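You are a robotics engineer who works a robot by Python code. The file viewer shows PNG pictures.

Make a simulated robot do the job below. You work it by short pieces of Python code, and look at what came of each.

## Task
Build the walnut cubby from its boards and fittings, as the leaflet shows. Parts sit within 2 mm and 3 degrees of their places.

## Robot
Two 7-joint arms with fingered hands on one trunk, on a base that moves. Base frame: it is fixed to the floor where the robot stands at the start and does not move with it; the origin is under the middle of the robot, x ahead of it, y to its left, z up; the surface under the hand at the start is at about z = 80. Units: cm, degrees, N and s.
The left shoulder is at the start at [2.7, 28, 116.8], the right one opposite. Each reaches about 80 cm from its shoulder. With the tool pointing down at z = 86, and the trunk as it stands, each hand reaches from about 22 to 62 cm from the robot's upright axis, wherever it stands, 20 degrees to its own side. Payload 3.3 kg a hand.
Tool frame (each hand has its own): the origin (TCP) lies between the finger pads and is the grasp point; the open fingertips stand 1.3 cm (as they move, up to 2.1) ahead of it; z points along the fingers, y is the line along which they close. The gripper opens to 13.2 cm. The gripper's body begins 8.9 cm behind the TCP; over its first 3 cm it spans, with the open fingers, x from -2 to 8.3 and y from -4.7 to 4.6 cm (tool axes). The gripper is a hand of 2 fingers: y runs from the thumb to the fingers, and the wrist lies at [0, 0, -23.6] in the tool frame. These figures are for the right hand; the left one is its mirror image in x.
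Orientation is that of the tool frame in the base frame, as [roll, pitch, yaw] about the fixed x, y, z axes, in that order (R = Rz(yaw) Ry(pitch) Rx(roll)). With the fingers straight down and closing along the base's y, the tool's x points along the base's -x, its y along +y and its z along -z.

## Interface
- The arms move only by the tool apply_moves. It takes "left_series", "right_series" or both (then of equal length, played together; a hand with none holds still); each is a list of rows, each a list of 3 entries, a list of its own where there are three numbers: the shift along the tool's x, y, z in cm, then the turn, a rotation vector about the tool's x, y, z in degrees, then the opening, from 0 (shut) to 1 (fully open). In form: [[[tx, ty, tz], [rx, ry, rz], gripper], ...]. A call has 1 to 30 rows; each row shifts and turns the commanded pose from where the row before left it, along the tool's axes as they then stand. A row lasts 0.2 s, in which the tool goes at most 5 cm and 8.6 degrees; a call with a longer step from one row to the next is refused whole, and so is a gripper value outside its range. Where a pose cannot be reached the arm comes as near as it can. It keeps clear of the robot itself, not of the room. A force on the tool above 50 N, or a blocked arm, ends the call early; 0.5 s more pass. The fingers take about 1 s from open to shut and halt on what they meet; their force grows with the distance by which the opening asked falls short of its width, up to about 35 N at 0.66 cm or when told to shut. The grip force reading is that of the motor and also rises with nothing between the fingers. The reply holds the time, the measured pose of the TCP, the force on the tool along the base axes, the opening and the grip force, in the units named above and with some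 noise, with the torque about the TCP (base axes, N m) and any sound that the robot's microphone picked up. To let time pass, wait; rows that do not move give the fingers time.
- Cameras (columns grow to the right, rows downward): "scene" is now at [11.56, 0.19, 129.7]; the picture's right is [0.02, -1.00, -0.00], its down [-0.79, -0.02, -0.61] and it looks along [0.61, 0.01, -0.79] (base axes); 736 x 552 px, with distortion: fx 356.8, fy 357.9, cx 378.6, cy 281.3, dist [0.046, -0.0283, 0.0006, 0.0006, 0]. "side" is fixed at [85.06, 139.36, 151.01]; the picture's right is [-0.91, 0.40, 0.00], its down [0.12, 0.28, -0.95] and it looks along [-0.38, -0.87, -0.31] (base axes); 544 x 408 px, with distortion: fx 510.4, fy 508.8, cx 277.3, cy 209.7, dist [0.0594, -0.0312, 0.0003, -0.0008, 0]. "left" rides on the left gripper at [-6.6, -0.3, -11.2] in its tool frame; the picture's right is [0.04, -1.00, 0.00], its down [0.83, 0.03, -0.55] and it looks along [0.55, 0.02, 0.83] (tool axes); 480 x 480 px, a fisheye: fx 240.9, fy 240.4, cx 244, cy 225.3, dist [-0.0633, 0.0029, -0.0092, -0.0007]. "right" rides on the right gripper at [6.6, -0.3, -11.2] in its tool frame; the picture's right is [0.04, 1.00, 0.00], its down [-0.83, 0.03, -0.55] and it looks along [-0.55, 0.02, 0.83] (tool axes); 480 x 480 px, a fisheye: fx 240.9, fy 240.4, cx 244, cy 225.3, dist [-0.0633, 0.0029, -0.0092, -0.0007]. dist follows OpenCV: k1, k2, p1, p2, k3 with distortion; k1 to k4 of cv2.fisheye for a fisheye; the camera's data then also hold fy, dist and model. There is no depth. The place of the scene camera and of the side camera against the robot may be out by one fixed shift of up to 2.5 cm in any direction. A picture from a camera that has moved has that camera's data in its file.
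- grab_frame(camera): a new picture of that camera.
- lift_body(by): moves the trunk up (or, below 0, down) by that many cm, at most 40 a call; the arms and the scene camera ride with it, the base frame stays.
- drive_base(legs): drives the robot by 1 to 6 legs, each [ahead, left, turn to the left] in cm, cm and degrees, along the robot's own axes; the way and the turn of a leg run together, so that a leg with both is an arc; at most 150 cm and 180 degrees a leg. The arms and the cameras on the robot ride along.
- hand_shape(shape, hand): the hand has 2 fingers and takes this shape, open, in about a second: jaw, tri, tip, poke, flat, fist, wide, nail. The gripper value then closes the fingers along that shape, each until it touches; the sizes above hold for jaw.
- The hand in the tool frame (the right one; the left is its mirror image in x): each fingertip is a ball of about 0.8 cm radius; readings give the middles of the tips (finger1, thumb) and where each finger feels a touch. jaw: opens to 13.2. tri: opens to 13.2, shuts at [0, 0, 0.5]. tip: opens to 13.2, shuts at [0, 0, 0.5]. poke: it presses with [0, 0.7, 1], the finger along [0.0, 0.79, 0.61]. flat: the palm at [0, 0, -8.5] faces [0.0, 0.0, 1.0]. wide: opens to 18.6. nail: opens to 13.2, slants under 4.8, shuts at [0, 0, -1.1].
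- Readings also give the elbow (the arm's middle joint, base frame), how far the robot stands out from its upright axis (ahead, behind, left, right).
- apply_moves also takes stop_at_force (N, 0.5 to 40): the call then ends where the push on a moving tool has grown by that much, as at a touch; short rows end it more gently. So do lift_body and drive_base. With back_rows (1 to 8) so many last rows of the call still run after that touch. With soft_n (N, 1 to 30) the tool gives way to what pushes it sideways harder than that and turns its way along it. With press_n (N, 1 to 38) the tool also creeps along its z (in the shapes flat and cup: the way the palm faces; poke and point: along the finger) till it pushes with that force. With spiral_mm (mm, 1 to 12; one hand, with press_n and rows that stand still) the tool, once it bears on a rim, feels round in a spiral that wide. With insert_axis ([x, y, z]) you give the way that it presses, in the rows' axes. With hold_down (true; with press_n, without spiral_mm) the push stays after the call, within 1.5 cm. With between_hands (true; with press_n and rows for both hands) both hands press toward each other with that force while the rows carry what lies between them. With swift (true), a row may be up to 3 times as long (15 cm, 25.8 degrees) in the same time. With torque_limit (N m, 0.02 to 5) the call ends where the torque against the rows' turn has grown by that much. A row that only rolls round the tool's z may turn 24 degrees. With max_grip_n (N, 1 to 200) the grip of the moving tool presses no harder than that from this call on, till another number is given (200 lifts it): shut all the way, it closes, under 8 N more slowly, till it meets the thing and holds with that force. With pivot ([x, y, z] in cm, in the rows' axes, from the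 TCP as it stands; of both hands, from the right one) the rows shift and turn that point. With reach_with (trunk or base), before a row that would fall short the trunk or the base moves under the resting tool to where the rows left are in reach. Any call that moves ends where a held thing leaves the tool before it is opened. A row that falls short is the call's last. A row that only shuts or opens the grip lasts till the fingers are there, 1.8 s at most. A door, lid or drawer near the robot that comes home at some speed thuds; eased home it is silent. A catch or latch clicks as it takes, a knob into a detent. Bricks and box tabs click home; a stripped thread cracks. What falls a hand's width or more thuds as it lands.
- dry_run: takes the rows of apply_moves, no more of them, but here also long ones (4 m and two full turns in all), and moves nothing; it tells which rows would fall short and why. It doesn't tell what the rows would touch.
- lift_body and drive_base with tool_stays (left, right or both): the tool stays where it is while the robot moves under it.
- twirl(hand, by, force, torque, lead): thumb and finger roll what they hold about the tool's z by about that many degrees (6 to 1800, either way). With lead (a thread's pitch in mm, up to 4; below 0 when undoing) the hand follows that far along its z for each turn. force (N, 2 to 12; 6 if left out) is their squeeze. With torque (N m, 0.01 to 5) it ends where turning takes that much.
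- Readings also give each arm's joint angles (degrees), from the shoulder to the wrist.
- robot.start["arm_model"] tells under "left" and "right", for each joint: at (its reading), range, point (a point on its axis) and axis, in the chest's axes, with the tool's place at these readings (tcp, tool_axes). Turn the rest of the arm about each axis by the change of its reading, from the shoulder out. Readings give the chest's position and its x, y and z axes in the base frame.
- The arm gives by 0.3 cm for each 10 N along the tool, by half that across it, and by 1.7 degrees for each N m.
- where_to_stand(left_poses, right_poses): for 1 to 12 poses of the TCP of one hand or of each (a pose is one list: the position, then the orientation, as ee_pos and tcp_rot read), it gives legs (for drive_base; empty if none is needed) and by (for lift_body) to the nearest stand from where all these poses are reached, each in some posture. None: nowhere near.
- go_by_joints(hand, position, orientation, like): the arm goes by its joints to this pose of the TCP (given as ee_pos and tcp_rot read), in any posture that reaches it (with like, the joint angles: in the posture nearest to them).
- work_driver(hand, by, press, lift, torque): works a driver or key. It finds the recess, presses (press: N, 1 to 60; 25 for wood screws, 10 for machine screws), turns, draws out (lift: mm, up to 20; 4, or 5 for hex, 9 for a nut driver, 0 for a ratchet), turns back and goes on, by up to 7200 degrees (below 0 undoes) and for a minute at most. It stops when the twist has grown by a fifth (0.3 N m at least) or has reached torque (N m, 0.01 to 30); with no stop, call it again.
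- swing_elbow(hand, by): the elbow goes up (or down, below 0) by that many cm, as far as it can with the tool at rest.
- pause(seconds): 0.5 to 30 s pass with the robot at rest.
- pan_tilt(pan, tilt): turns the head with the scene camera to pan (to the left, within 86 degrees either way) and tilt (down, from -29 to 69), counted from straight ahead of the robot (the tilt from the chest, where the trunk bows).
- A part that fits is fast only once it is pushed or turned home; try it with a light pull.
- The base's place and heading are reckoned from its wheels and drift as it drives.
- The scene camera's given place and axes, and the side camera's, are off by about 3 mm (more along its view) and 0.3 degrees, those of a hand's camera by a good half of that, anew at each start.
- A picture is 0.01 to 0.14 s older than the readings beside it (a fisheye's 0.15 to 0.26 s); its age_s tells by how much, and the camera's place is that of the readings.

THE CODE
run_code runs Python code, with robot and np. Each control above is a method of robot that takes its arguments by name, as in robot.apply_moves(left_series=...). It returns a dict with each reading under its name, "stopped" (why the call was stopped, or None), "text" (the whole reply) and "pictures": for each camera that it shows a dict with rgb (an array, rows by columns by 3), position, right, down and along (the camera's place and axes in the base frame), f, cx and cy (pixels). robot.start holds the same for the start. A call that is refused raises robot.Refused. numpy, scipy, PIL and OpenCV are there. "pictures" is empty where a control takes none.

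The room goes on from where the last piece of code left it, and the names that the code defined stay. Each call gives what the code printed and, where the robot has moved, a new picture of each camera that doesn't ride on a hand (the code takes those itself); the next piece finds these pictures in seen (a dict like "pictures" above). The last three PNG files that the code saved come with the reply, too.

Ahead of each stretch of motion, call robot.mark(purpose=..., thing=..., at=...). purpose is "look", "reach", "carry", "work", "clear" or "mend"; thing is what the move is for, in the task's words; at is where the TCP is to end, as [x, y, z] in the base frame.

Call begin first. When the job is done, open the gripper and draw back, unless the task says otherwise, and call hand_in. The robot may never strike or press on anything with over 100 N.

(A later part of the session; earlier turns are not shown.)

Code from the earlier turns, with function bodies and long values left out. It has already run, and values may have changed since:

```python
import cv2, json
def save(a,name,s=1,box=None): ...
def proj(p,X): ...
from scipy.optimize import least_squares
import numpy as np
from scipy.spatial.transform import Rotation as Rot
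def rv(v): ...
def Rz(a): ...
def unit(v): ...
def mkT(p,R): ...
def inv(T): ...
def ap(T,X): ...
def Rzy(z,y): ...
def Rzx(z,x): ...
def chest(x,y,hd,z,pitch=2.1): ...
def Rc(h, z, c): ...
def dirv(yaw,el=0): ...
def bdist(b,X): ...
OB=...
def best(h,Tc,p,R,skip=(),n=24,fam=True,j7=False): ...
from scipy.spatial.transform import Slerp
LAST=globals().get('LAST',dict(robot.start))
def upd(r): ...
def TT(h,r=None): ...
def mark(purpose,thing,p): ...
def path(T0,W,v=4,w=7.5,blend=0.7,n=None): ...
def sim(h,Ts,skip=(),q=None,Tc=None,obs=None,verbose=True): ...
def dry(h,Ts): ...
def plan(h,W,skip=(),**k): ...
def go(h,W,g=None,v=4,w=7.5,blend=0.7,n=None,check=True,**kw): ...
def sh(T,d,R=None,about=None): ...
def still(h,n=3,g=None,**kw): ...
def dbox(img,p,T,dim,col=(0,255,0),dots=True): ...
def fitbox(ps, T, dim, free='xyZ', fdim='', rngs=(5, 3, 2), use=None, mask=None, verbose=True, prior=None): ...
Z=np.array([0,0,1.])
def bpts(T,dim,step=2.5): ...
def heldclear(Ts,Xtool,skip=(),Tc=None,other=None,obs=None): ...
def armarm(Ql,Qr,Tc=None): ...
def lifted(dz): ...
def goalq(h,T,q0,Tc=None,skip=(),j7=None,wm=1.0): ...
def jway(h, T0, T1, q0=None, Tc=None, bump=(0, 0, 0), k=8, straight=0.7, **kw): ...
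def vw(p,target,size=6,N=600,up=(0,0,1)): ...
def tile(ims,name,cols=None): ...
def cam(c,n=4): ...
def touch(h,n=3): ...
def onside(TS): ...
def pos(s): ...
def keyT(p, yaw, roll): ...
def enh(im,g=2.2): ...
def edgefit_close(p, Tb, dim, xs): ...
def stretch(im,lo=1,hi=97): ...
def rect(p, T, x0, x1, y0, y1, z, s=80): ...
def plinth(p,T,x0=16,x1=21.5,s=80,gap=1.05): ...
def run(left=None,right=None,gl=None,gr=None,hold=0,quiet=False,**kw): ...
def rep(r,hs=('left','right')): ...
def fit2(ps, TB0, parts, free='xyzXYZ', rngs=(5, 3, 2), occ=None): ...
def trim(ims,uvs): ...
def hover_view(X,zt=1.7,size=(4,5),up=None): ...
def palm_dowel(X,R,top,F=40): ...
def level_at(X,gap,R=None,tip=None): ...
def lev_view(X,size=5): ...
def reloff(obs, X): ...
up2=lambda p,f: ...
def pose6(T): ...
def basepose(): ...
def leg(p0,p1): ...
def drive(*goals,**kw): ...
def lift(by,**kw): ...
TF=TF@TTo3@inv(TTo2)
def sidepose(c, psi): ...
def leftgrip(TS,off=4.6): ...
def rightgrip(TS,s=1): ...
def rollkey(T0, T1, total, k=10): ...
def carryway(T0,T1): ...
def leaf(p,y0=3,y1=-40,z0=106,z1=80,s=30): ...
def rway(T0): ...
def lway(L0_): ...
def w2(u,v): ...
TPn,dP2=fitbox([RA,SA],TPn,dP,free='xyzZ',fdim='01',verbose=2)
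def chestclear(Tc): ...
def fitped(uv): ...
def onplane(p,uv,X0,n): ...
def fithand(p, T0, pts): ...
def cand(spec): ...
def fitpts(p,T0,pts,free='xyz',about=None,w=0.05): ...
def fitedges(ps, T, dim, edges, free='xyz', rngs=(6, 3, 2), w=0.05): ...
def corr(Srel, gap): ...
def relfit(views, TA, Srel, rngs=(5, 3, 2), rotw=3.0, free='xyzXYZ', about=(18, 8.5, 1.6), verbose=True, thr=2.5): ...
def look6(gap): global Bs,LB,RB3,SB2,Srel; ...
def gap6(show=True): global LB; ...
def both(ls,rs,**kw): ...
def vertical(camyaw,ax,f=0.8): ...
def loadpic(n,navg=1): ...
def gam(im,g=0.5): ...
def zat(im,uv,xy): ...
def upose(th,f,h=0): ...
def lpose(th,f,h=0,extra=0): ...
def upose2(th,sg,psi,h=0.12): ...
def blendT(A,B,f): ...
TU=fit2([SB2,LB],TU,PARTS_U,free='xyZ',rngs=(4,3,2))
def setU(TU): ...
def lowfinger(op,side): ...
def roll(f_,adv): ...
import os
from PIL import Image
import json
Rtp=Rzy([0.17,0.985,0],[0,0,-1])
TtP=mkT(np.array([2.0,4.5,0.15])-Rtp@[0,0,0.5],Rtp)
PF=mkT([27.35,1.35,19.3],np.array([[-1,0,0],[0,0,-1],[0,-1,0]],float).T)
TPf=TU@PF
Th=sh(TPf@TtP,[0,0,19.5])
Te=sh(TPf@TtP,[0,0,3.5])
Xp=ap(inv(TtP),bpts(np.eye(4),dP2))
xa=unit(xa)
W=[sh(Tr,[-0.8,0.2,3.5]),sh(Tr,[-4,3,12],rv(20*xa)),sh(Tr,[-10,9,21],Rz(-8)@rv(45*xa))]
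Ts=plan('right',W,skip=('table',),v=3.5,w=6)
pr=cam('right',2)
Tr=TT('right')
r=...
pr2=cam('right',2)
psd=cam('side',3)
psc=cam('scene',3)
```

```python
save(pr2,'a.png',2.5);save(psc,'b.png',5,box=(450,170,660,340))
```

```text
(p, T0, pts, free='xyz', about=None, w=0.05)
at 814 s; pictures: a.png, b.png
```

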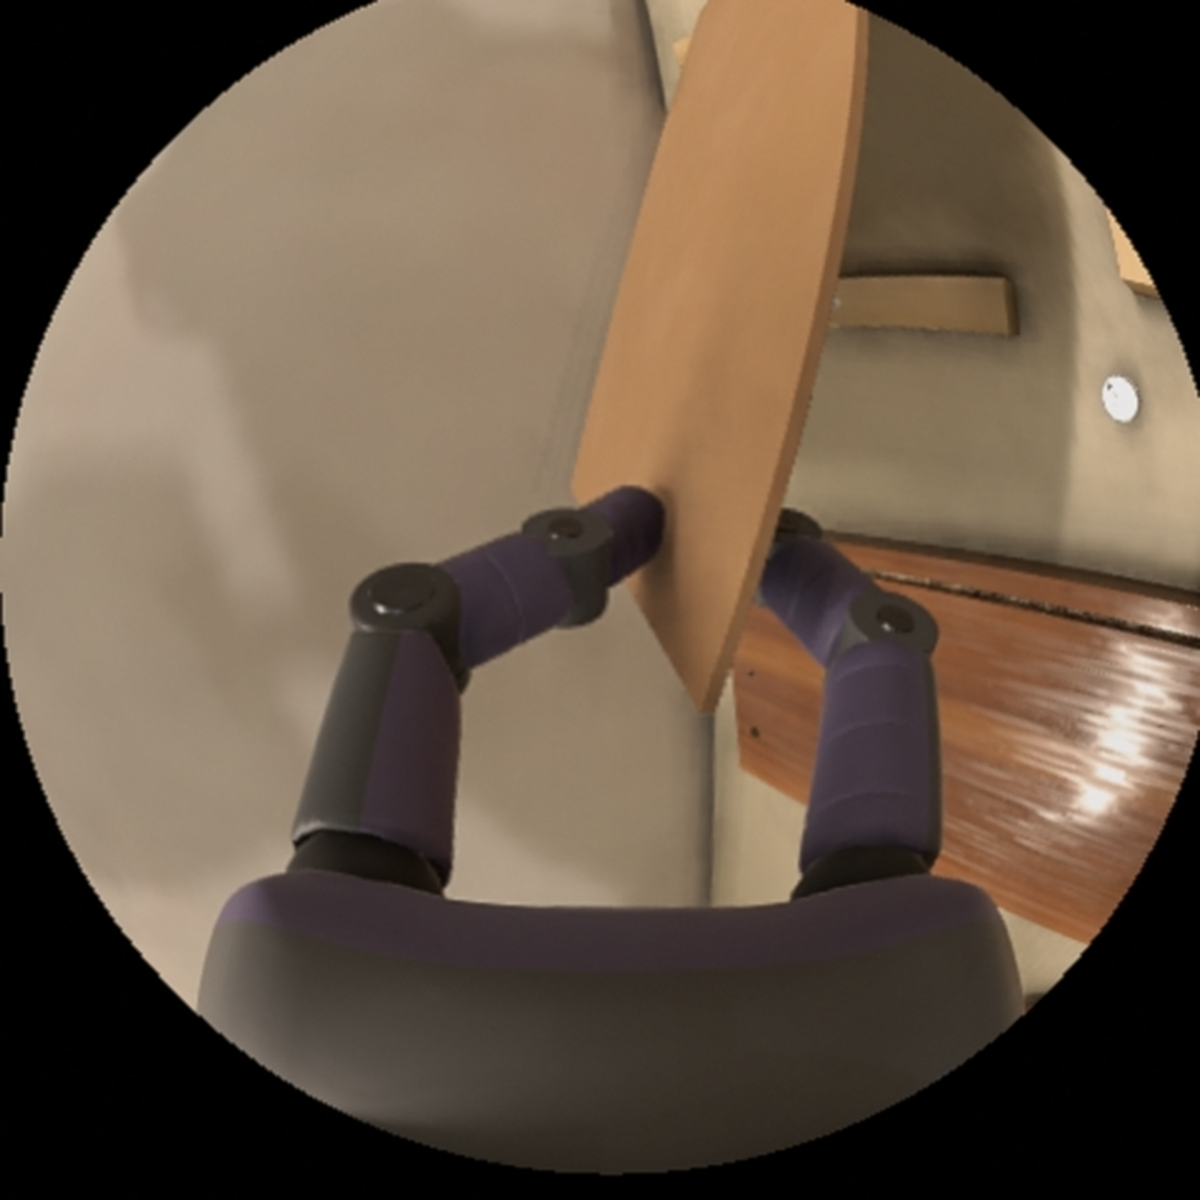

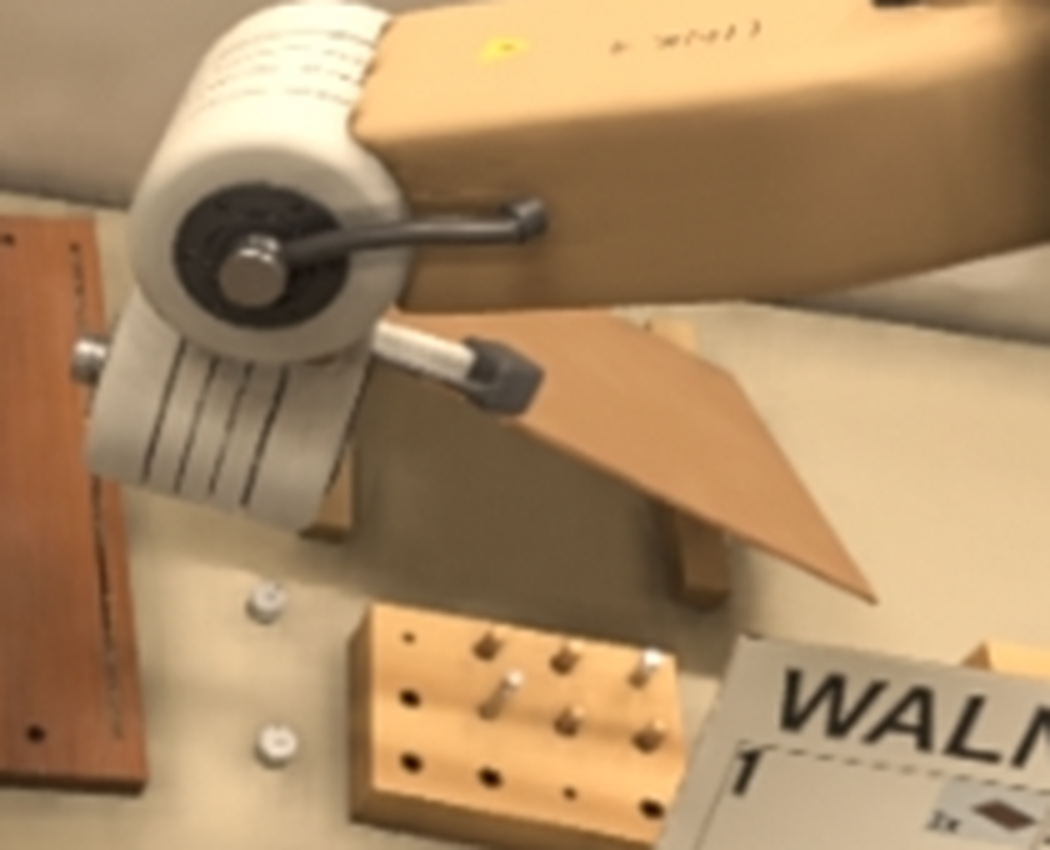

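```python
def fitmulti(T0,obs,free='xyzXYZ',about=None,w=0.02,extra=None):
    idx=['xyzXYZ'.index(c) for c in free];about=T0[:3,3] if about is None else about
    def m(x): v=np.zeros(6);v[idx]=x;return sh(T0,v[:3],rv(v[3:]),about)
    def f(x):
        T=m(x);return np.r_[np.concatenate([proj(p,ap(T,c))-np.array(u) for p,c,u in obs]),extra(T) if extra else [],x*w]
    s_=least_squares(f,np.zeros(len(idx)));print('res',s_.fun[:-len(idx)].round(1),'x',s_.x.round(2));return m(s_.x)
Tr=TT('right');Lp,Wp=dP2[:2]
obs=[(pr2,[0,0,0.3],(701/2.5-.3,711/2.5-.3)),(pr2,[0,Wp,0.3],(571/2.5-.3,488/2.5-.3)),(psc,[Lp,0,0.3],(450+877/5-.4,170+602/5-.4)),(psc,[Lp,Wp,0.3],(450+733/5-.4,170+376/5-.4))]
Tp=fitmulti(Tr@inv(TtP),obs,about=Tr[:3,3],extra=lambda T:[20*(ap(inv(T)@Tr,[0,1.07,0.1])[2]-0.15)])
Tp,_=fitbox([pr2,psc],Tp,dP2,free='xyzXYZ',rngs=(3,2),verbose=2)
print('pinch in panel',ap(inv(Tp)@Tr,[0,1.07,0.1]).round(2),'tool axes in panel\n',(Tp[:3,:3].T@Tr[:3,:3]).round(2))
print(ap(Tp,[[0,0,0],[dP2[0],0,0],[dP2[0],dP2[1],0],[0,dP2[1],0]]).round(1))
a=pr2['rgb'].copy();dbox(a,pr2,Tp,dP2);save(a,'a.png',1.6)
```

```text
res [-0.3 -0.2 -0.6  0.7  0.9  0.7  0.1  0.1  0.6] x [ -1.26   0.05  -0.75  12.93 -10.53  -0.2 ]
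fit c [70.84 -1.53 88.5 ] o [63.84 11.6  96.03] rpy [-20.82  19.25 -97.29] dim [27.88 18.29  0.3 ] n 181 mad 0.20
    right [(0, 17, 0.31), (1, 18, -0.34), (3, 40, 0.01), (5, 15, -0.1)]
    scene [(0, 18, 0.27), (3, 31, 0.05), (4, 9, 1.44), (7, 27, 0.01)]
pinch in panel [1.92 4.64 0.27] tool axes in panel
 [[ 0.93  0.2   0.3 ]
 [-0.27 -0.16  0.95]
 [ 0.23 -0.97 -0.1 ]]
[[ 63.8  11.6  96. ]
 [ 60.5 -14.5  86.8]
 [ 77.7 -14.6  80.7]
 [ 81.1  11.6  89.9]]
at 814 s; pictures: a.png
```

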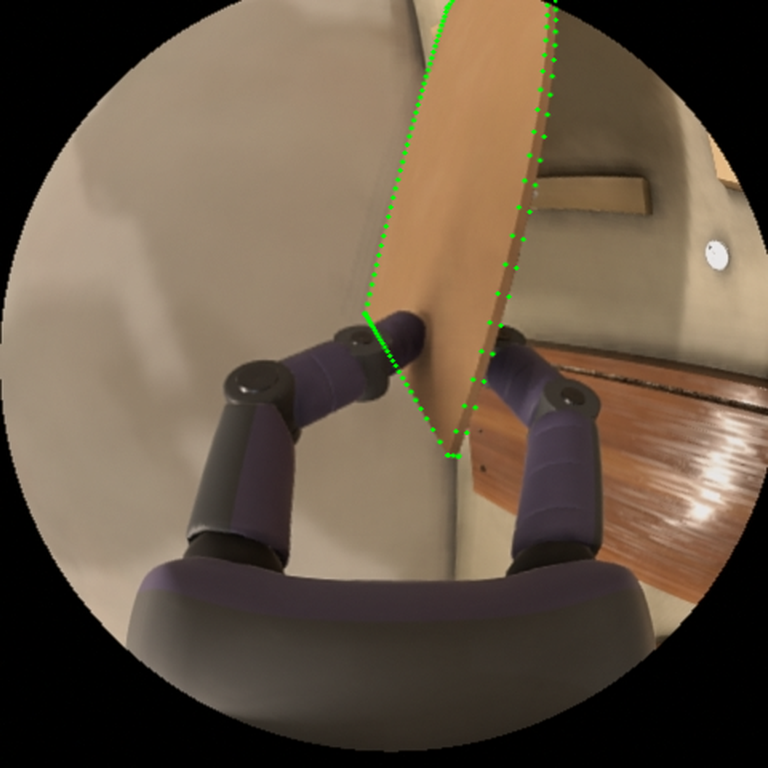

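```python
s=open('printed.txt').read();print(len(s))
# base places used so far, from the saved scene pictures
P=[]
for f in sorted([f for f in os.listdir('pics') if f.endswith('_side.json')],key=lambda f:int(f.split('_')[0]))[:1]:
    print(json.load(open('pics/'+f)).keys())
print(open('now.json').read()[:600])
last=None
for f in sorted([f for f in os.listdir('pics') if f.endswith('_scene.json')],key=lambda f:int(f.split('_')[0])):
    d=json.load(open('pics/'+f));Pp=ap(inv(TF),d['position']).round(0);al=TF[:3,:3].T@np.array(d['along']);k=(Pp[0],Pp[1],round(np.degrees(np.arctan2(al[1],al[0]))))
    if k!=last: print(f.split('_')[0],[float(x) for x in k],end='; ')
    last=k
print(TF.round(3))
```

```text
0
dict_keys(['position', 'right', 'down', 'along', 'f', 'cx', 'cy', 'fy', 'dist', 'model', 'age_s'])
{"scene": "pics/2408_scene", "side": "pics/2408_side"}
000 [11.0, 3.0, 13.0]; 007 [10.0, -4.0, -28.0]; 066 [19.0, 18.0, 12.0]; 146 [14.0, 27.0, 24.0]; 183 [14.0, 27.0, 25.0]; 234 [13.0, 27.0, 24.0]; 261 [14.0, 27.0, 24.0]; 322 [12.0, 29.0, 38.0]; 356 [13.0, 23.0, 2.0]; 827 [12.0, 23.0, 2.0]; 856 [13.0, 23.0, 2.0]; 929 [13.0, 22.0, 2.0]; 970 [13.0, 23.0, 2.0]; 1106 [13.0, 22.0, 2.0]; 1142 [13.0, 23.0, 2.0]; 1179 [12.0, 23.0, 2.0]; 1189 [13.0, 23.0, 2.0]; 1271 [12.0, 23.0, 2.0]; 1351 [13.0, 23.0, 2.0]; 1458 [-38.0, 48.0, 132.0]; 1470 [-41.0, 50.0, 132.0]; 1480 [-48.0, 53.0, 132.0]; 1496 [-37.0, 48.0, 132.0]; 1499 [12.0, 23.0, 3.0]; 1621 [12.0, 24.0, 3.0]; 1656 [12.0, 18.0, -30.0]; 1682 [16.0, -3.0, -25.0]; 1702 [17.0, -3.0, -25.0]; 1736 [16.0, 3.0, 15.0]; 1768 [13.0, 30.0, -4.0]; 1855 [13.0, 24.0, 10.0]; 1901 [14.0, 24.0, 10.0]; 1912 [13.0, 24.0, 10.0]; [[ 0.98  0.21  0.    0.42]
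 [-0.21  0.98  0.   -0.12]
 [ 0.    0.    1.   -0.  ]
 [ 0.    0.    0.    1.  ]]
at 814 s; pictures: none, as the robot has not moved
```

```python
PIN=np.array([1.92,4.64,0.15]);PT=np.array([0,1.07,0.1])
def hangP(T,frac=1.0,a0=16.5):
    # panel pose for tool pose T; frac 0 = as now in the hand, 1 = centre of mass lowest
    g=T[:3,:3].T@-Z;want=np.degrees(np.arctan2(g[0],g[2]));now=69.4-a0
    a=a0+frac*(now-want)
    Rtp=Rzy([np.sin(np.radians(a)),np.cos(np.radians(a)),0],[0,0,-1]);return T@inv(mkT(PIN-Rtp@PT,Rtp))
def pclear(Ts,frac,skip=()):
    X=np.stack([bpts(hangP(T,frac),dP2) for T in Ts]);d={k:bdist(OB[k],X).min(1) for k in OB if k not in skip}
    print('panel',frac,{k:(round(float(v.min()),1),int(v.argmin())) for k,v in d.items() if v.min()<5})
Rv=lambda phi:Rzx(-Z,dirv(phi))
Tr=TT('right');Tl=TT('left')
WA=[sh(Tr,[-0.5,1,14],rv(8*xa)),mkT([65,13,117],Rz(-8)@rv(35*xa)@Tr[:3,:3]),mkT([59,14,120],Rv(-150)),mkT([57,14,120],Rv(-215))]
TsA=path(Tr,WA,v=4,w=7)
for dz in (0,5):
    Q,E,c=sim('right',TsA,Tc=lifted(dz));print(Q[::4].round())
print(dry('right',TsA))
for fr in (0,0.5,1): pclear(TsA,fr)
Ph=hangP(WA[-1]);print(ap(Ph,[[0,0,0],[Lp,0,0],[Lp,Wp,0],[0,Wp,0],[Lp/2,Wp/2,0]]).round(1))
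```

```text
sim right n 25 err 0.0@15 clear 8.6 leaf@0 margin 1 j5@24 qend [ 126.   24. -124.   74.  -83.   36.  103.]
[[  72.   26. -106.   76.  -68.  -69.    6.]
 [ 105.   24. -121.   93.  -83.  -31.   25.]
 [ 119.   21. -121.   75.  -83.    8.   13.]
 [ 124.   19. -127.   66.  -83.   32.   25.]
 [ 125.   21. -127.   68.  -83.   38.   49.]
 [ 126.   23. -125.   71.  -83.   37.   78.]
 [ 126.   24. -124.   74.  -83.   36.  103.]]
sim right n 25 err 0.0@16 clear 8.6 leaf@0 margin 1 j5@24 qend [ 118.   28. -116.   78.  -83.   26.  106.]
[[  69.   22. -115.   68.  -52.  -65.    1.]
 [  94.   26. -114.   88.  -83.  -41.   22.]
 [ 110.   23. -115.   76.  -83.   -1.   14.]
 [ 115.   23. -119.   69.  -83.   21.   28.]
 [ 117.   26. -118.   71.  -83.   28.   52.]
 [ 117.   27. -117.   75.  -83.   27.   81.]
 [ 118.   28. -116.   78.  -83.   26.  106.]]
every row is in reach
right fingertips at the last pose, as now bent (base frame): [[60.4, 3.1, 119.9], [59.5, 2.2, 120.2]]
panel 0 {'leaf': (-0.2, 12), 'wall': (5.0, 0), 'table': (4.8, 0), 'Ur': (0.9, 21)}
panel 0.5 {'leaf': (0.3, 13), 'wall': (-2.7, 0), 'table': (2.2, 0), 'Ur': (3.5, 21)}
panel 1 {'wall': (-5.0, 2), 'table': (2.9, 0)}
[[ 54.7  17.1 123.3]
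 [ 46.7  22.7  97.2]
 [ 60.7  12.9  90.8]
 [ 68.7   7.3 116.9]
 [ 57.7  15.  107.1]]
at 814 s; pictures: scene, side
```

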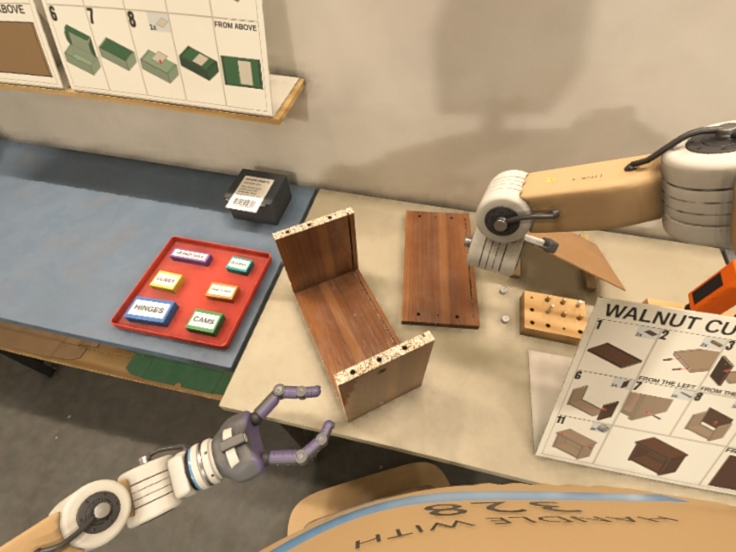

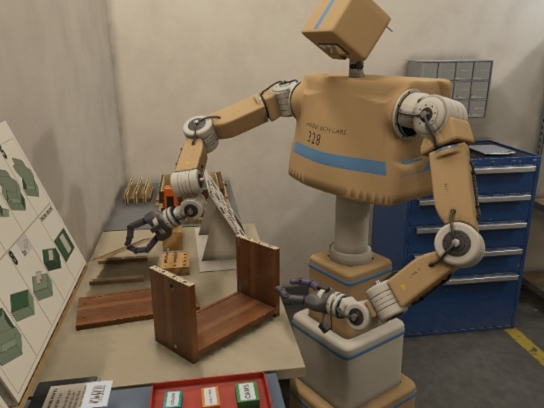

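```python
WA=[sh(Tr,[-3,1.5,12],rv(12*xa)),mkT([62,14,116],Rz(-5)@rv(40*xa)@Tr[:3,:3]),mkT([60,15,121],Rv(-118))]
TsA=path(Tr,WA,v=4,w=7)
Q,E,c=sim('right',TsA);print(dry('right',TsA))
for fr in (0,0.5,1): pclear(TsA,fr)
def lev(yaw,el=-20.6): return Rc('left',dirv(yaw,el),-Z)
print(lev(-35).round(2))
WL=[sh(Tl,[-1,1.5,14]),mkT([34,43,115],lev(-15))]
TsL=path(Tl,WL,n=len(TsA));Ql,E,c=sim('left',TsL);print(dry('left',TsL));print(len(TsA),len(TsL));armarm(Ql,Q)
Tc2=chest(3.6,22,2,134.6)
Ph=hangP(mkT([57,14,121],Rv(-215)))
TlP=mkT([Lp/2,9.1,0.15],Rzx([0,1,0],[-1,0,0]))   # left tool in panel
Tg=Ph@TlP;print(Tg.round(2))
q=goalq('left',Tg,Ql[-1],Tc2);print(q.round())
Tin=sh(TPf@TlP,[0,0,20]);print(Tin.round(2))
Wc=[sh(Tg,[-2,5,10]),Tin]
Qc,E,c=sim('left',path(Tg,Wc),q=q,Tc=Tc2);print(Qc[::3].round())
Qd,E,c=sim('left',path(Tin,[TPf@TlP]),q=Qc[-1],Tc=Tc2)
```

```text
sim right n 12 err 0.0@1 clear 8.6 leaf@0 margin 1 j5@1 qend [ 125.   15. -134.   56.  -83.   46.   -5.]
every row is in reach
right fingertips at the last pose, as now bent (base frame): [[61.0, 3.4, 120.9], [62.0, 2.6, 121.1]]
panel 0 {'leaf': (4.3, 11), 'table': (4.5, 0)}
panel 0.5 {'leaf': (4.5, 11), 'wall': (-2.3, 0), 'table': (1.9, 0)}
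panel 1 {'wall': (-4.5, 1), 'table': (2.4, 0)}
[[ 0.29 -0.57  0.77]
 [-0.2  -0.82 -0.54]
 [ 0.94  0.   -0.35]]
sim left n 12 err 0.8@11 clear 1.9 self@11 margin 1 j4@10 qend [ 35.  43. -67. 143.  -0. -58. -37.]
left hand would fall short: row 11, 12 (row 11: joint 4 at its end (1 is at the shoulder); short by 0.6 cm and 2.0 degrees; the last pose is in reach with the trunk moved by 5.0 cm; with reach_with the robot looks for a place from which the rows are in reach)
left fingertips at the last pose, as now bent (base frame): [[41.7, 32.0, 114.8], [44.2, 37.0, 114.8]]
12 12
arm-arm 32.8@0
[[  0.29  -0.57   0.77  57.57]
 [ -0.2   -0.82  -0.54  14.91]
 [  0.94   0.    -0.35 108.08]
 [  0.     0.     0.     1.  ]]
[ 48.   6. -71.  86.   3. -42. -42.]
[[  0.8    0.6    0.    47.86]
 [  0.6   -0.8    0.    32.12]
 [  0.     0.    -1.   111.4 ]
 [  0.     0.     0.     1.  ]]
sim left n 18 err 9.2@17 clear 2.3 self@8 margin 1 j2@8 qend [  35.  -11.  -25.   95.   10. -114.  -35.]
[[  48.    8.  -69.   89.    1.  -44.  -41.]
 [  49.   11.  -51.  107.  -29.  -59.  -24.]
 [  39.  -18.  -15.  103.  -79.  -90.   -7.]
 [  37.  -22.  -19.  104.  -36. -108.  -33.]
 [  39.  -16.  -25.  100.  -10. -114.  -37.]
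 [  37.  -11.  -28.   97.   10. -114.  -39.]]
sim left n 7 err 8.2@0 clear 3.5 self@0 margin 1 j6@0 qend [  35.  -14.  -24.   65.   10. -101.  -37.]
at 814 s; pictures: scene, side
```

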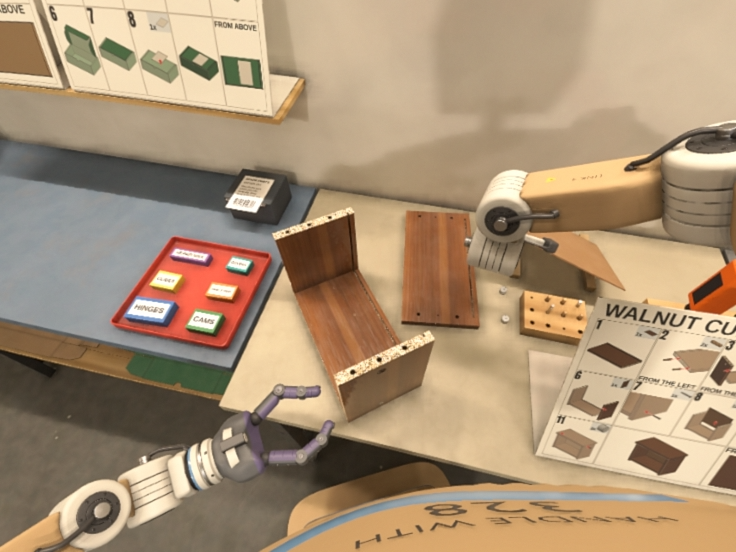

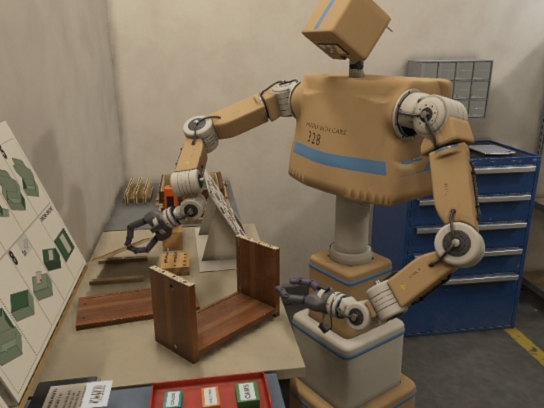

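```python
WL=[sh(Tl,[-1,1.5,10]),mkT([33,41,106],lev(-22))]
TsL=path(Tl,WL,n=len(TsA));Ql,E,c=sim('left',TsL);print(dry('left',TsL))
for cz in (140,145):
  Tc2=chest(3.6,22,2,cz)
  print('chest',cz,'right',best('right',Tc2,[57,14,121],Rv(-215)))
  q=goalq('left',Tg,Ql[-1],Tc2);print(q.round(),best('left',Tc2,Tin[:3,3],Tin[:3,:3]))
  Wc=jway('left',Tg,Tin,q0=q,Tc=Tc2,bump=(0,0,6))
  print([w[:3,2].round(2).tolist() for w in Wc])
  Qc,E,c=sim('left',path(Tg,Wc),q=q,Tc=Tc2);print(Qc[::3].round())
  Qd,E,c=sim('left',path(Tin,[TPf@TlP]),q=Qc[-1],Tc=Tc2)
```

```text
sim left n 12 err 0.0@10 clear 1.7 self@11 margin 12 j4@11 qend [  8.  38. -52. 132.  -2. -37. -58.]
every row is in reach
left fingertips at the last pose, as now bent (base frame): [[40.0, 30.3, 105.8], [43.2, 35.1, 105.9]]
chest 140 right (np.float64(0.5344393118241193), array([  85.91,  -22.47,  -20.08,   20.06,   52.35, -112.59,  -78.78]), (np.float64(12.1), 'self', array([ 33.,   7., 140.])))
[ 33.  -1. -56.  77.   5. -31. -64.] (np.float64(17.785538932167235), array([ 110.99,   -5.21, -124.08,   70.29,  -61.74,   29.59,  112.15]), (np.float64(12.4), 'self', array([ 33.,  46., 148.])))
[[0.63, -0.73, -0.25], [0.43, -0.87, -0.25], [0.23, -0.91, -0.35], [0.07, -0.85, -0.52], [-0.03, -0.71, -0.71], [-0.05, -0.49, -0.87], [-0.03, -0.25, -0.97], [0.0, 0.0, -1.0]]
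sim left n 24 err 0.0@10 clear 4.5 self@0 margin 1 j5@23 qend [ 100.   -3. -102.   61.  -83.   13.   99.]
[[ 33.   0. -54.  79.   1. -30. -62.]
 [ 36.   6. -43.  83. -28. -18. -42.]
 [ 48.   7. -38.  78. -56. -10. -20.]
 [ 61.   6. -39.  68. -76.  -8.  -2.]
 [ 73.   6. -52.  62. -83.  -4.  20.]
 [ 85.   6. -70.  61. -83.   3.  44.]
 [ 93.   3. -85.  61. -83.   8.  67.]
 [ 98.  -0. -97.  62. -83.  11.  90.]]
sim left n 7 err 0.0@6 clear 5.4 Ur@6 margin 2 j5@0 qend [  74.  -16. -123.   27.  -61.   16.   87.]
chest 145 right (np.float64(0.5998017627433399), array([  67.59,  -17.71,  -11.28,   47.32,    7.75, -114.4 ,  -39.4 ]), (np.float64(12.4), 'self', array([ 33.,   5., 136.])))
[ 34.  -2. -63.  66.   9. -22. -59.] (np.float64(17.131979323037708), array([ 103.5 ,   -5.87, -124.62,   66.95,  -60.51,   24.13,  110.58]), (np.float64(13.1), 'self', array([ 34.,  46., 149.])))
[[0.63, -0.71, -0.32], [0.45, -0.82, -0.35], [0.28, -0.85, -0.45], [0.14, -0.79, -0.59], [0.04, -0.66, -0.75], [-0.0, -0.47, -0.88], [-0.01, -0.24, -0.97], [0.0, 0.0, -1.0]]
sim left n 22 err 0.0@11 clear 4.6 self@0 margin 1 j5@21 qend [ 91.  -3. -98.  56. -83.   4.  94.]
[[ 34.   0. -61.  68.   5. -21. -57.]
 [ 39.   7. -51.  76. -24. -16. -37.]
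 [ 49.   9. -45.  74. -52. -12. -14.]
 [ 59.   7. -44.  66. -72. -14.   7.]
 [ 68.   5. -50.  60. -83. -15.  28.]
 [ 79.   4. -71.  59. -83.  -7.  54.]
 [ 87.   1. -87.  58. -83.  -1.  78.]
 [ 91.  -3. -98.  56. -83.   4.  94.]]
sim left n 7 err 1.1@6 clear 5.1 Ur@6 margin 1 j2@5 qend [  65.  -22. -146.   15.  -47.   32.   98.]
at 814 s; pictures: scene, side
```

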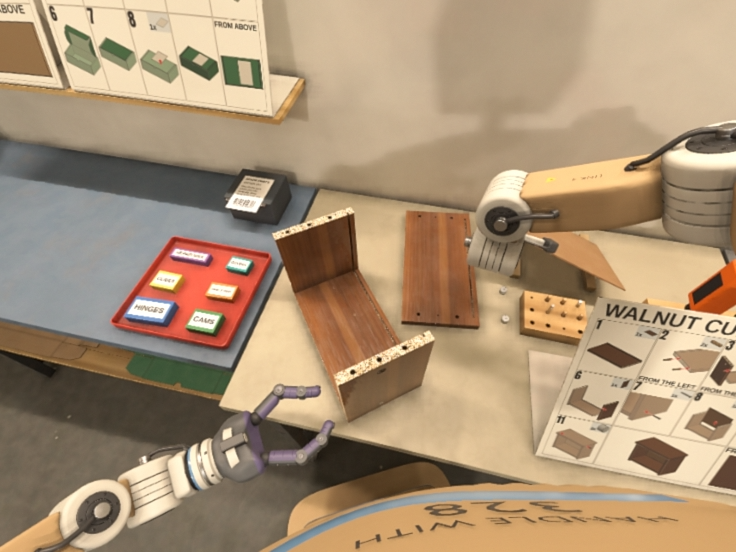

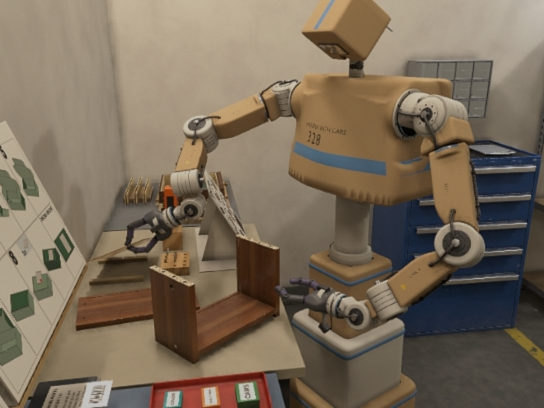

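```python
mark("carry","back panel",[53,13,122])
r=run(left=TsL,right=TsA,gl=0.35)
pr=cam('right',2);pl=cam('left',2);psc=cam('scene',3)
tile([pl,pr],'a.png')
```

```text
t 817.4 stopped: None chest z 134.53 {'right_touch': [[0.01, 1.18, 0.19], [-0.03, 0.9, 0.0]]}
  left p [ 33.17  40.78 105.96] z [0.869, -0.352, -0.347] y [-0.374, -0.927, 0.002] F [ 0.3 -0.4  0. ] M [ 0.01  0.01 -0.02] open 4.56 gf 0.0 tips [[-0.04, 3.15, 0.46], [-0.02, -3.08, 0.56]] q [7, 38, -53, 132, -1, -37, -60]
  right p [ 59.98  15.29 121.04] z [-0.001, -0.009, -1.0] y [-0.882, 0.471, -0.003] F [-0.7  0.6 -2. ] M [ 0.01 -0.06 -0.01] open 1.06 gf 34.9 tips [[-0.01, 1.6, 0.14], [0.01, 0.45, 0.0]] q [127, 14, -139, 61, -77, 49, 0]
at 817 s; pictures: scene, side, a.png
```

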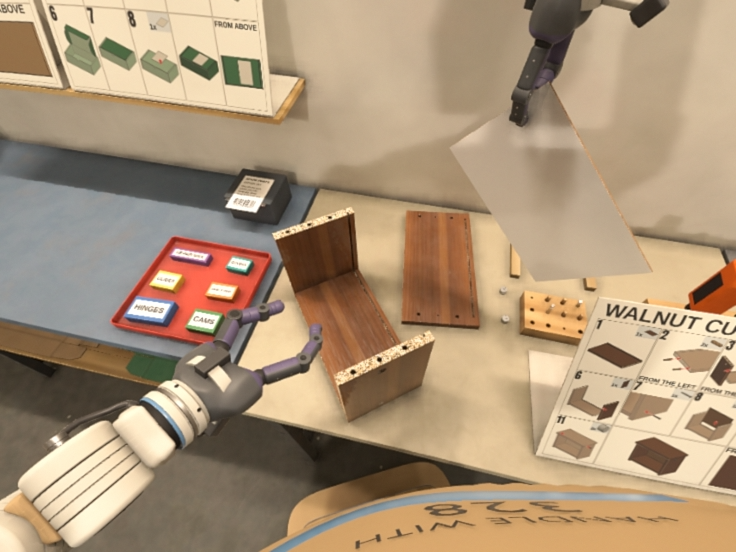

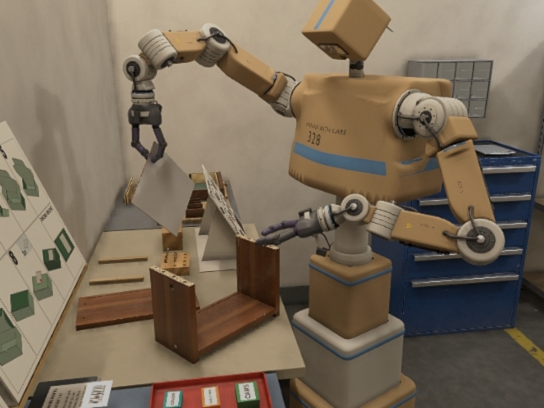

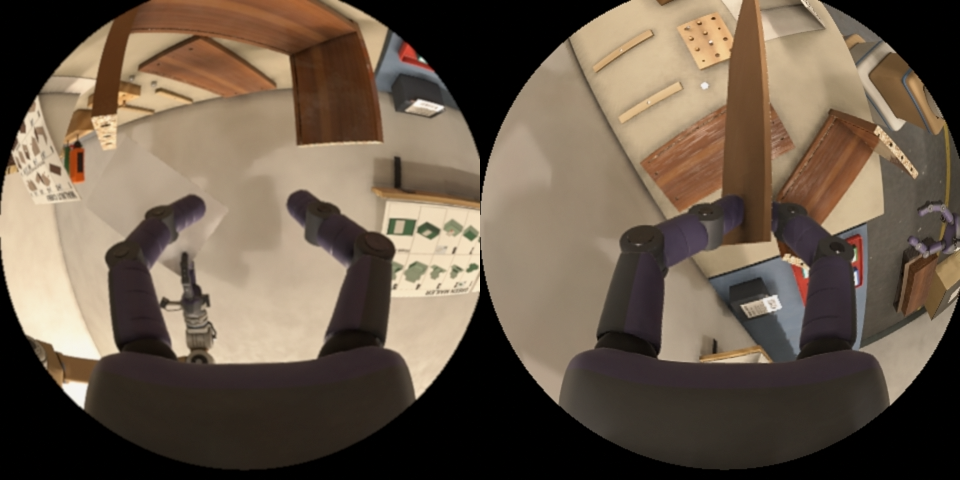

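```python
ims=[np.array(Image.open('pics/%03d_scene.png'%i).convert('RGB')).astype(float) for i in range(7,30)]
m=np.mean(ims,0)
wp=m[398:402,335:339].mean((0,1));print('paper',wp)
def show(box,s=12,g=1.0):
    a=m[box[1]:box[3],box[0]:box[2]]/wp*235;a=np.clip(a,0,255)/255;a=(a**g*255).astype(np.uint8)
    return cv2.resize(a,None,fx=s,fy=s,interpolation=cv2.INTER_CUBIC)
save(show((350,262,480,340),10,0.75),'a.png');save(show((340,340,440,410),12,0.6),'b.png');save(show((225,195,440,390),6,0.7),'c.png')
for n,(x,y) in dict(p8=(407,302),p8inset=(419,276),back_final=(392,377),floor_final=(392,386),top_final=(392,361),side_final=(411,376),inside_final=(377,382),b1=(265,297),s3=(372,256),s6=(311,362),above=(485,335),back9=(459,288),side9=(470,294),floor9=(455,302),in9=(443,295)).items():
    print(n,(m[y-1:y+1,x-1:x+1].mean((0,1))/wp).round(2))
```

```text
paper [167.98 148.23 120.64]
p8 [0.43 0.35 0.3 ]
p8inset [0.47 0.4  0.35]
back_final [0.45 0.38 0.33]
floor_final [0.5  0.38 0.33]
top_final [0.5  0.39 0.33]
side_final [0.43 0.35 0.31]
inside_final [0.42 0.34 0.31]
b1 [0.5  0.38 0.32]
s3 [0.31 0.26 0.24]
s6 [0.41 0.29 0.26]
above [0.5  0.4  0.37]
back9 [0.83 0.76 0.71]
side9 [0.81 0.73 0.69]
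floor9 [0.85 0.75 0.69]
in9 [0.79 0.72 0.67]
at 817 s; pictures: a.png, b.png, c.png
```

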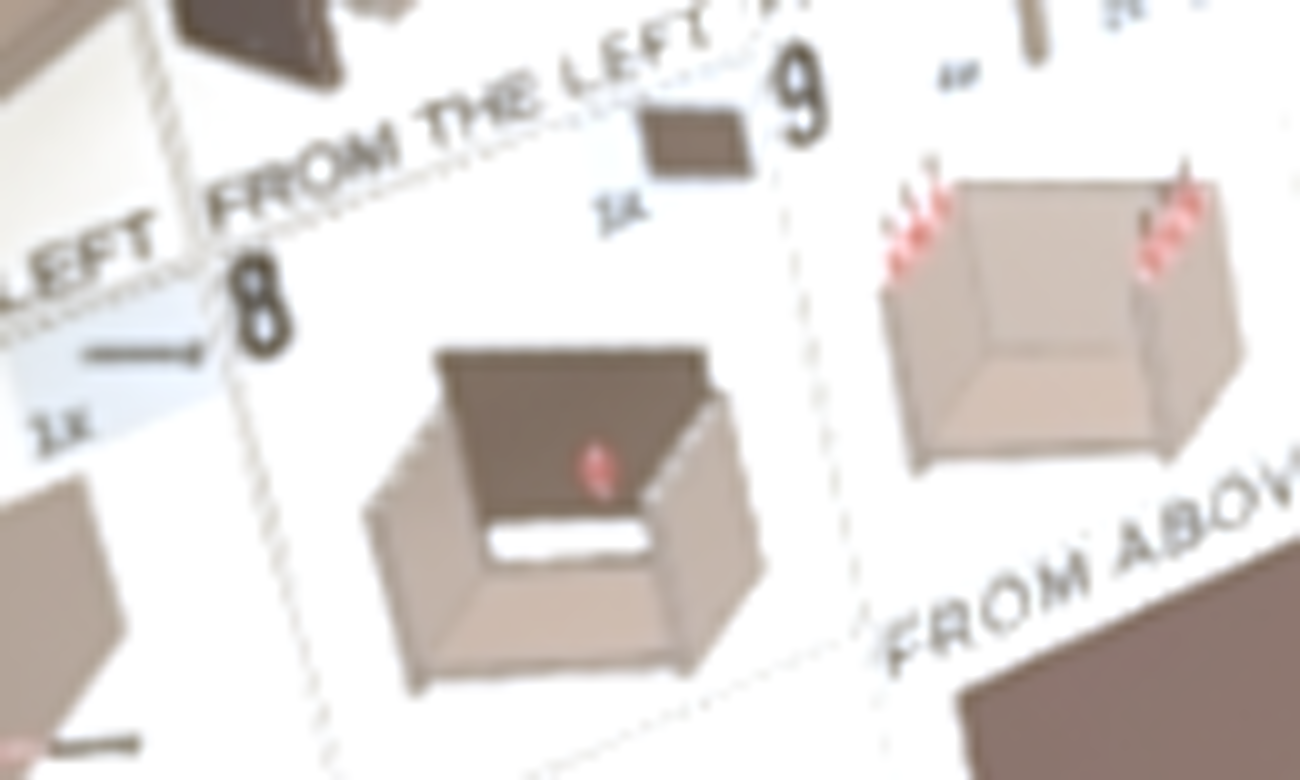

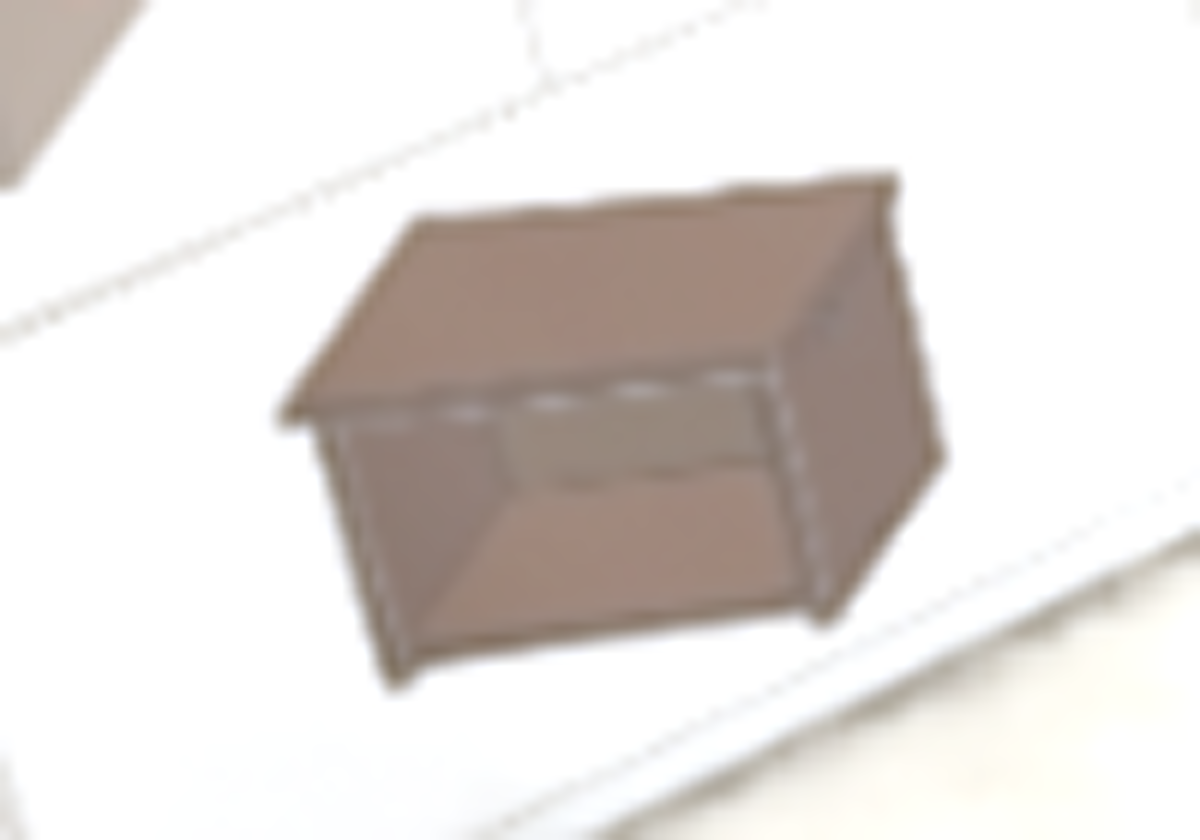

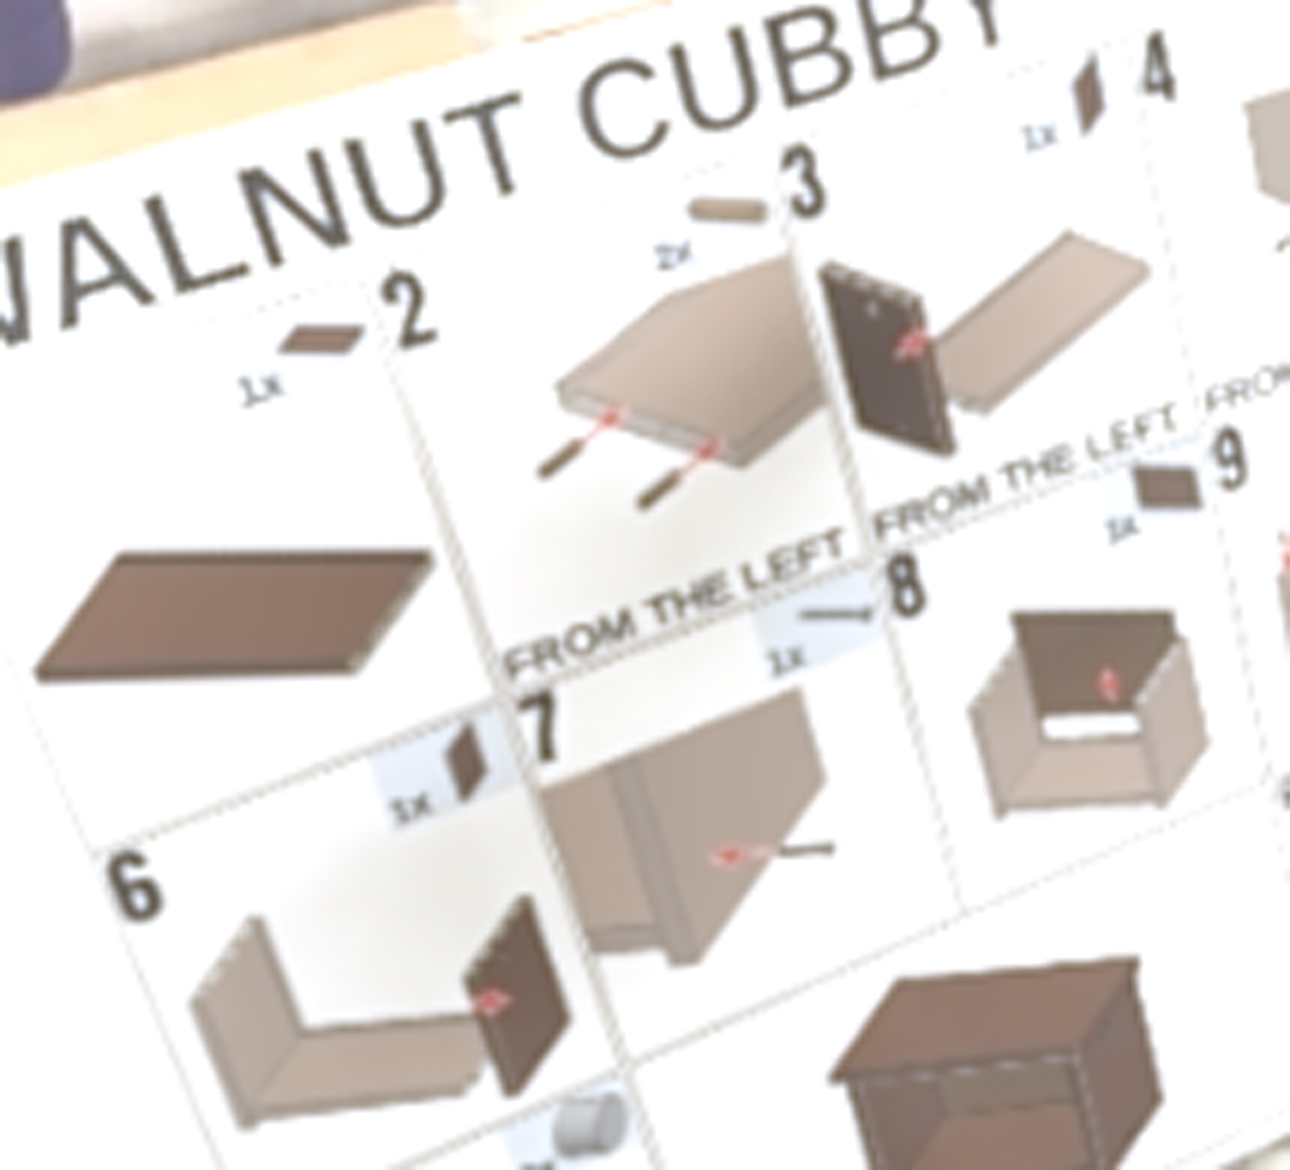

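```python
Tr=TT('right')
obs=[(psc,[0,0,0],(549,82)),(psc,[Lp,0,0],(651,271)),(psc,[Lp,Wp,0],(534,281)),(psc,[0,Wp,0],(450,149))]
Tp=fitmulti(hangP(Tr,0.6),obs,about=Tr[:3,3],extra=lambda T:20*(ap(inv(T)@Tr,PT)-PIN))
Tp,_=fitbox([pr,psc],Tp,dP2,free='xyzXYZ',rngs=(3,2),verbose=2)
def pinfo(Tp,T,pt=PT):
    M=Tp[:3,:3].T@T[:3,:3];print('pinch in panel',ap(inv(Tp)@T,pt).round(2),'in-plane %.1f'%np.degrees(np.arctan2(M[0,2],M[1,2])),'y',M[:,1].round(3),'corners',ap(Tp,[[0,0,0],[Lp,0,0],[Lp,Wp,0],[0,Wp,0]]).round(1).tolist())
pinfo(Tp,Tr)
a=psc['rgb'].copy();dbox(a,psc,Tp,dP2);save(a,'a.png',3,box=(430,50,690,310))
```

```text
res [-0.7  0.2  0.5  0.7  0.5  0.1 -2.  -1.3 -0.4  0.2 -0.4] x [-0.02 -0.06  0.05 -9.03  1.95 -3.22]
fit c [ 56.09   9.96 109.98] o [ 57.96  14.8  125.83] rpy [ -86.26   38.85 -119.42] dim [27.88 18.29  0.3 ] n 225 mad 0.23
    right [(0, 23, 0.34), (1, 22, -0.15), (3, 38, -0.11), (7, 18, 0.29)]
    scene [(1, 25, -0.2), (2, 41, 0.21), (5, 25, 0.23), (6, 27, -0.14)]
pinch in panel [1.98 4.7  0.15] in-plane 39.4 y [ 0.02 -0.08 -1.  ] corners [[58.0, 14.8, 125.8], [47.3, -4.1, 108.3], [54.0, 5.3, 94.1], [64.6, 24.2, 111.6]]
at 817 s; pictures: a.png
```

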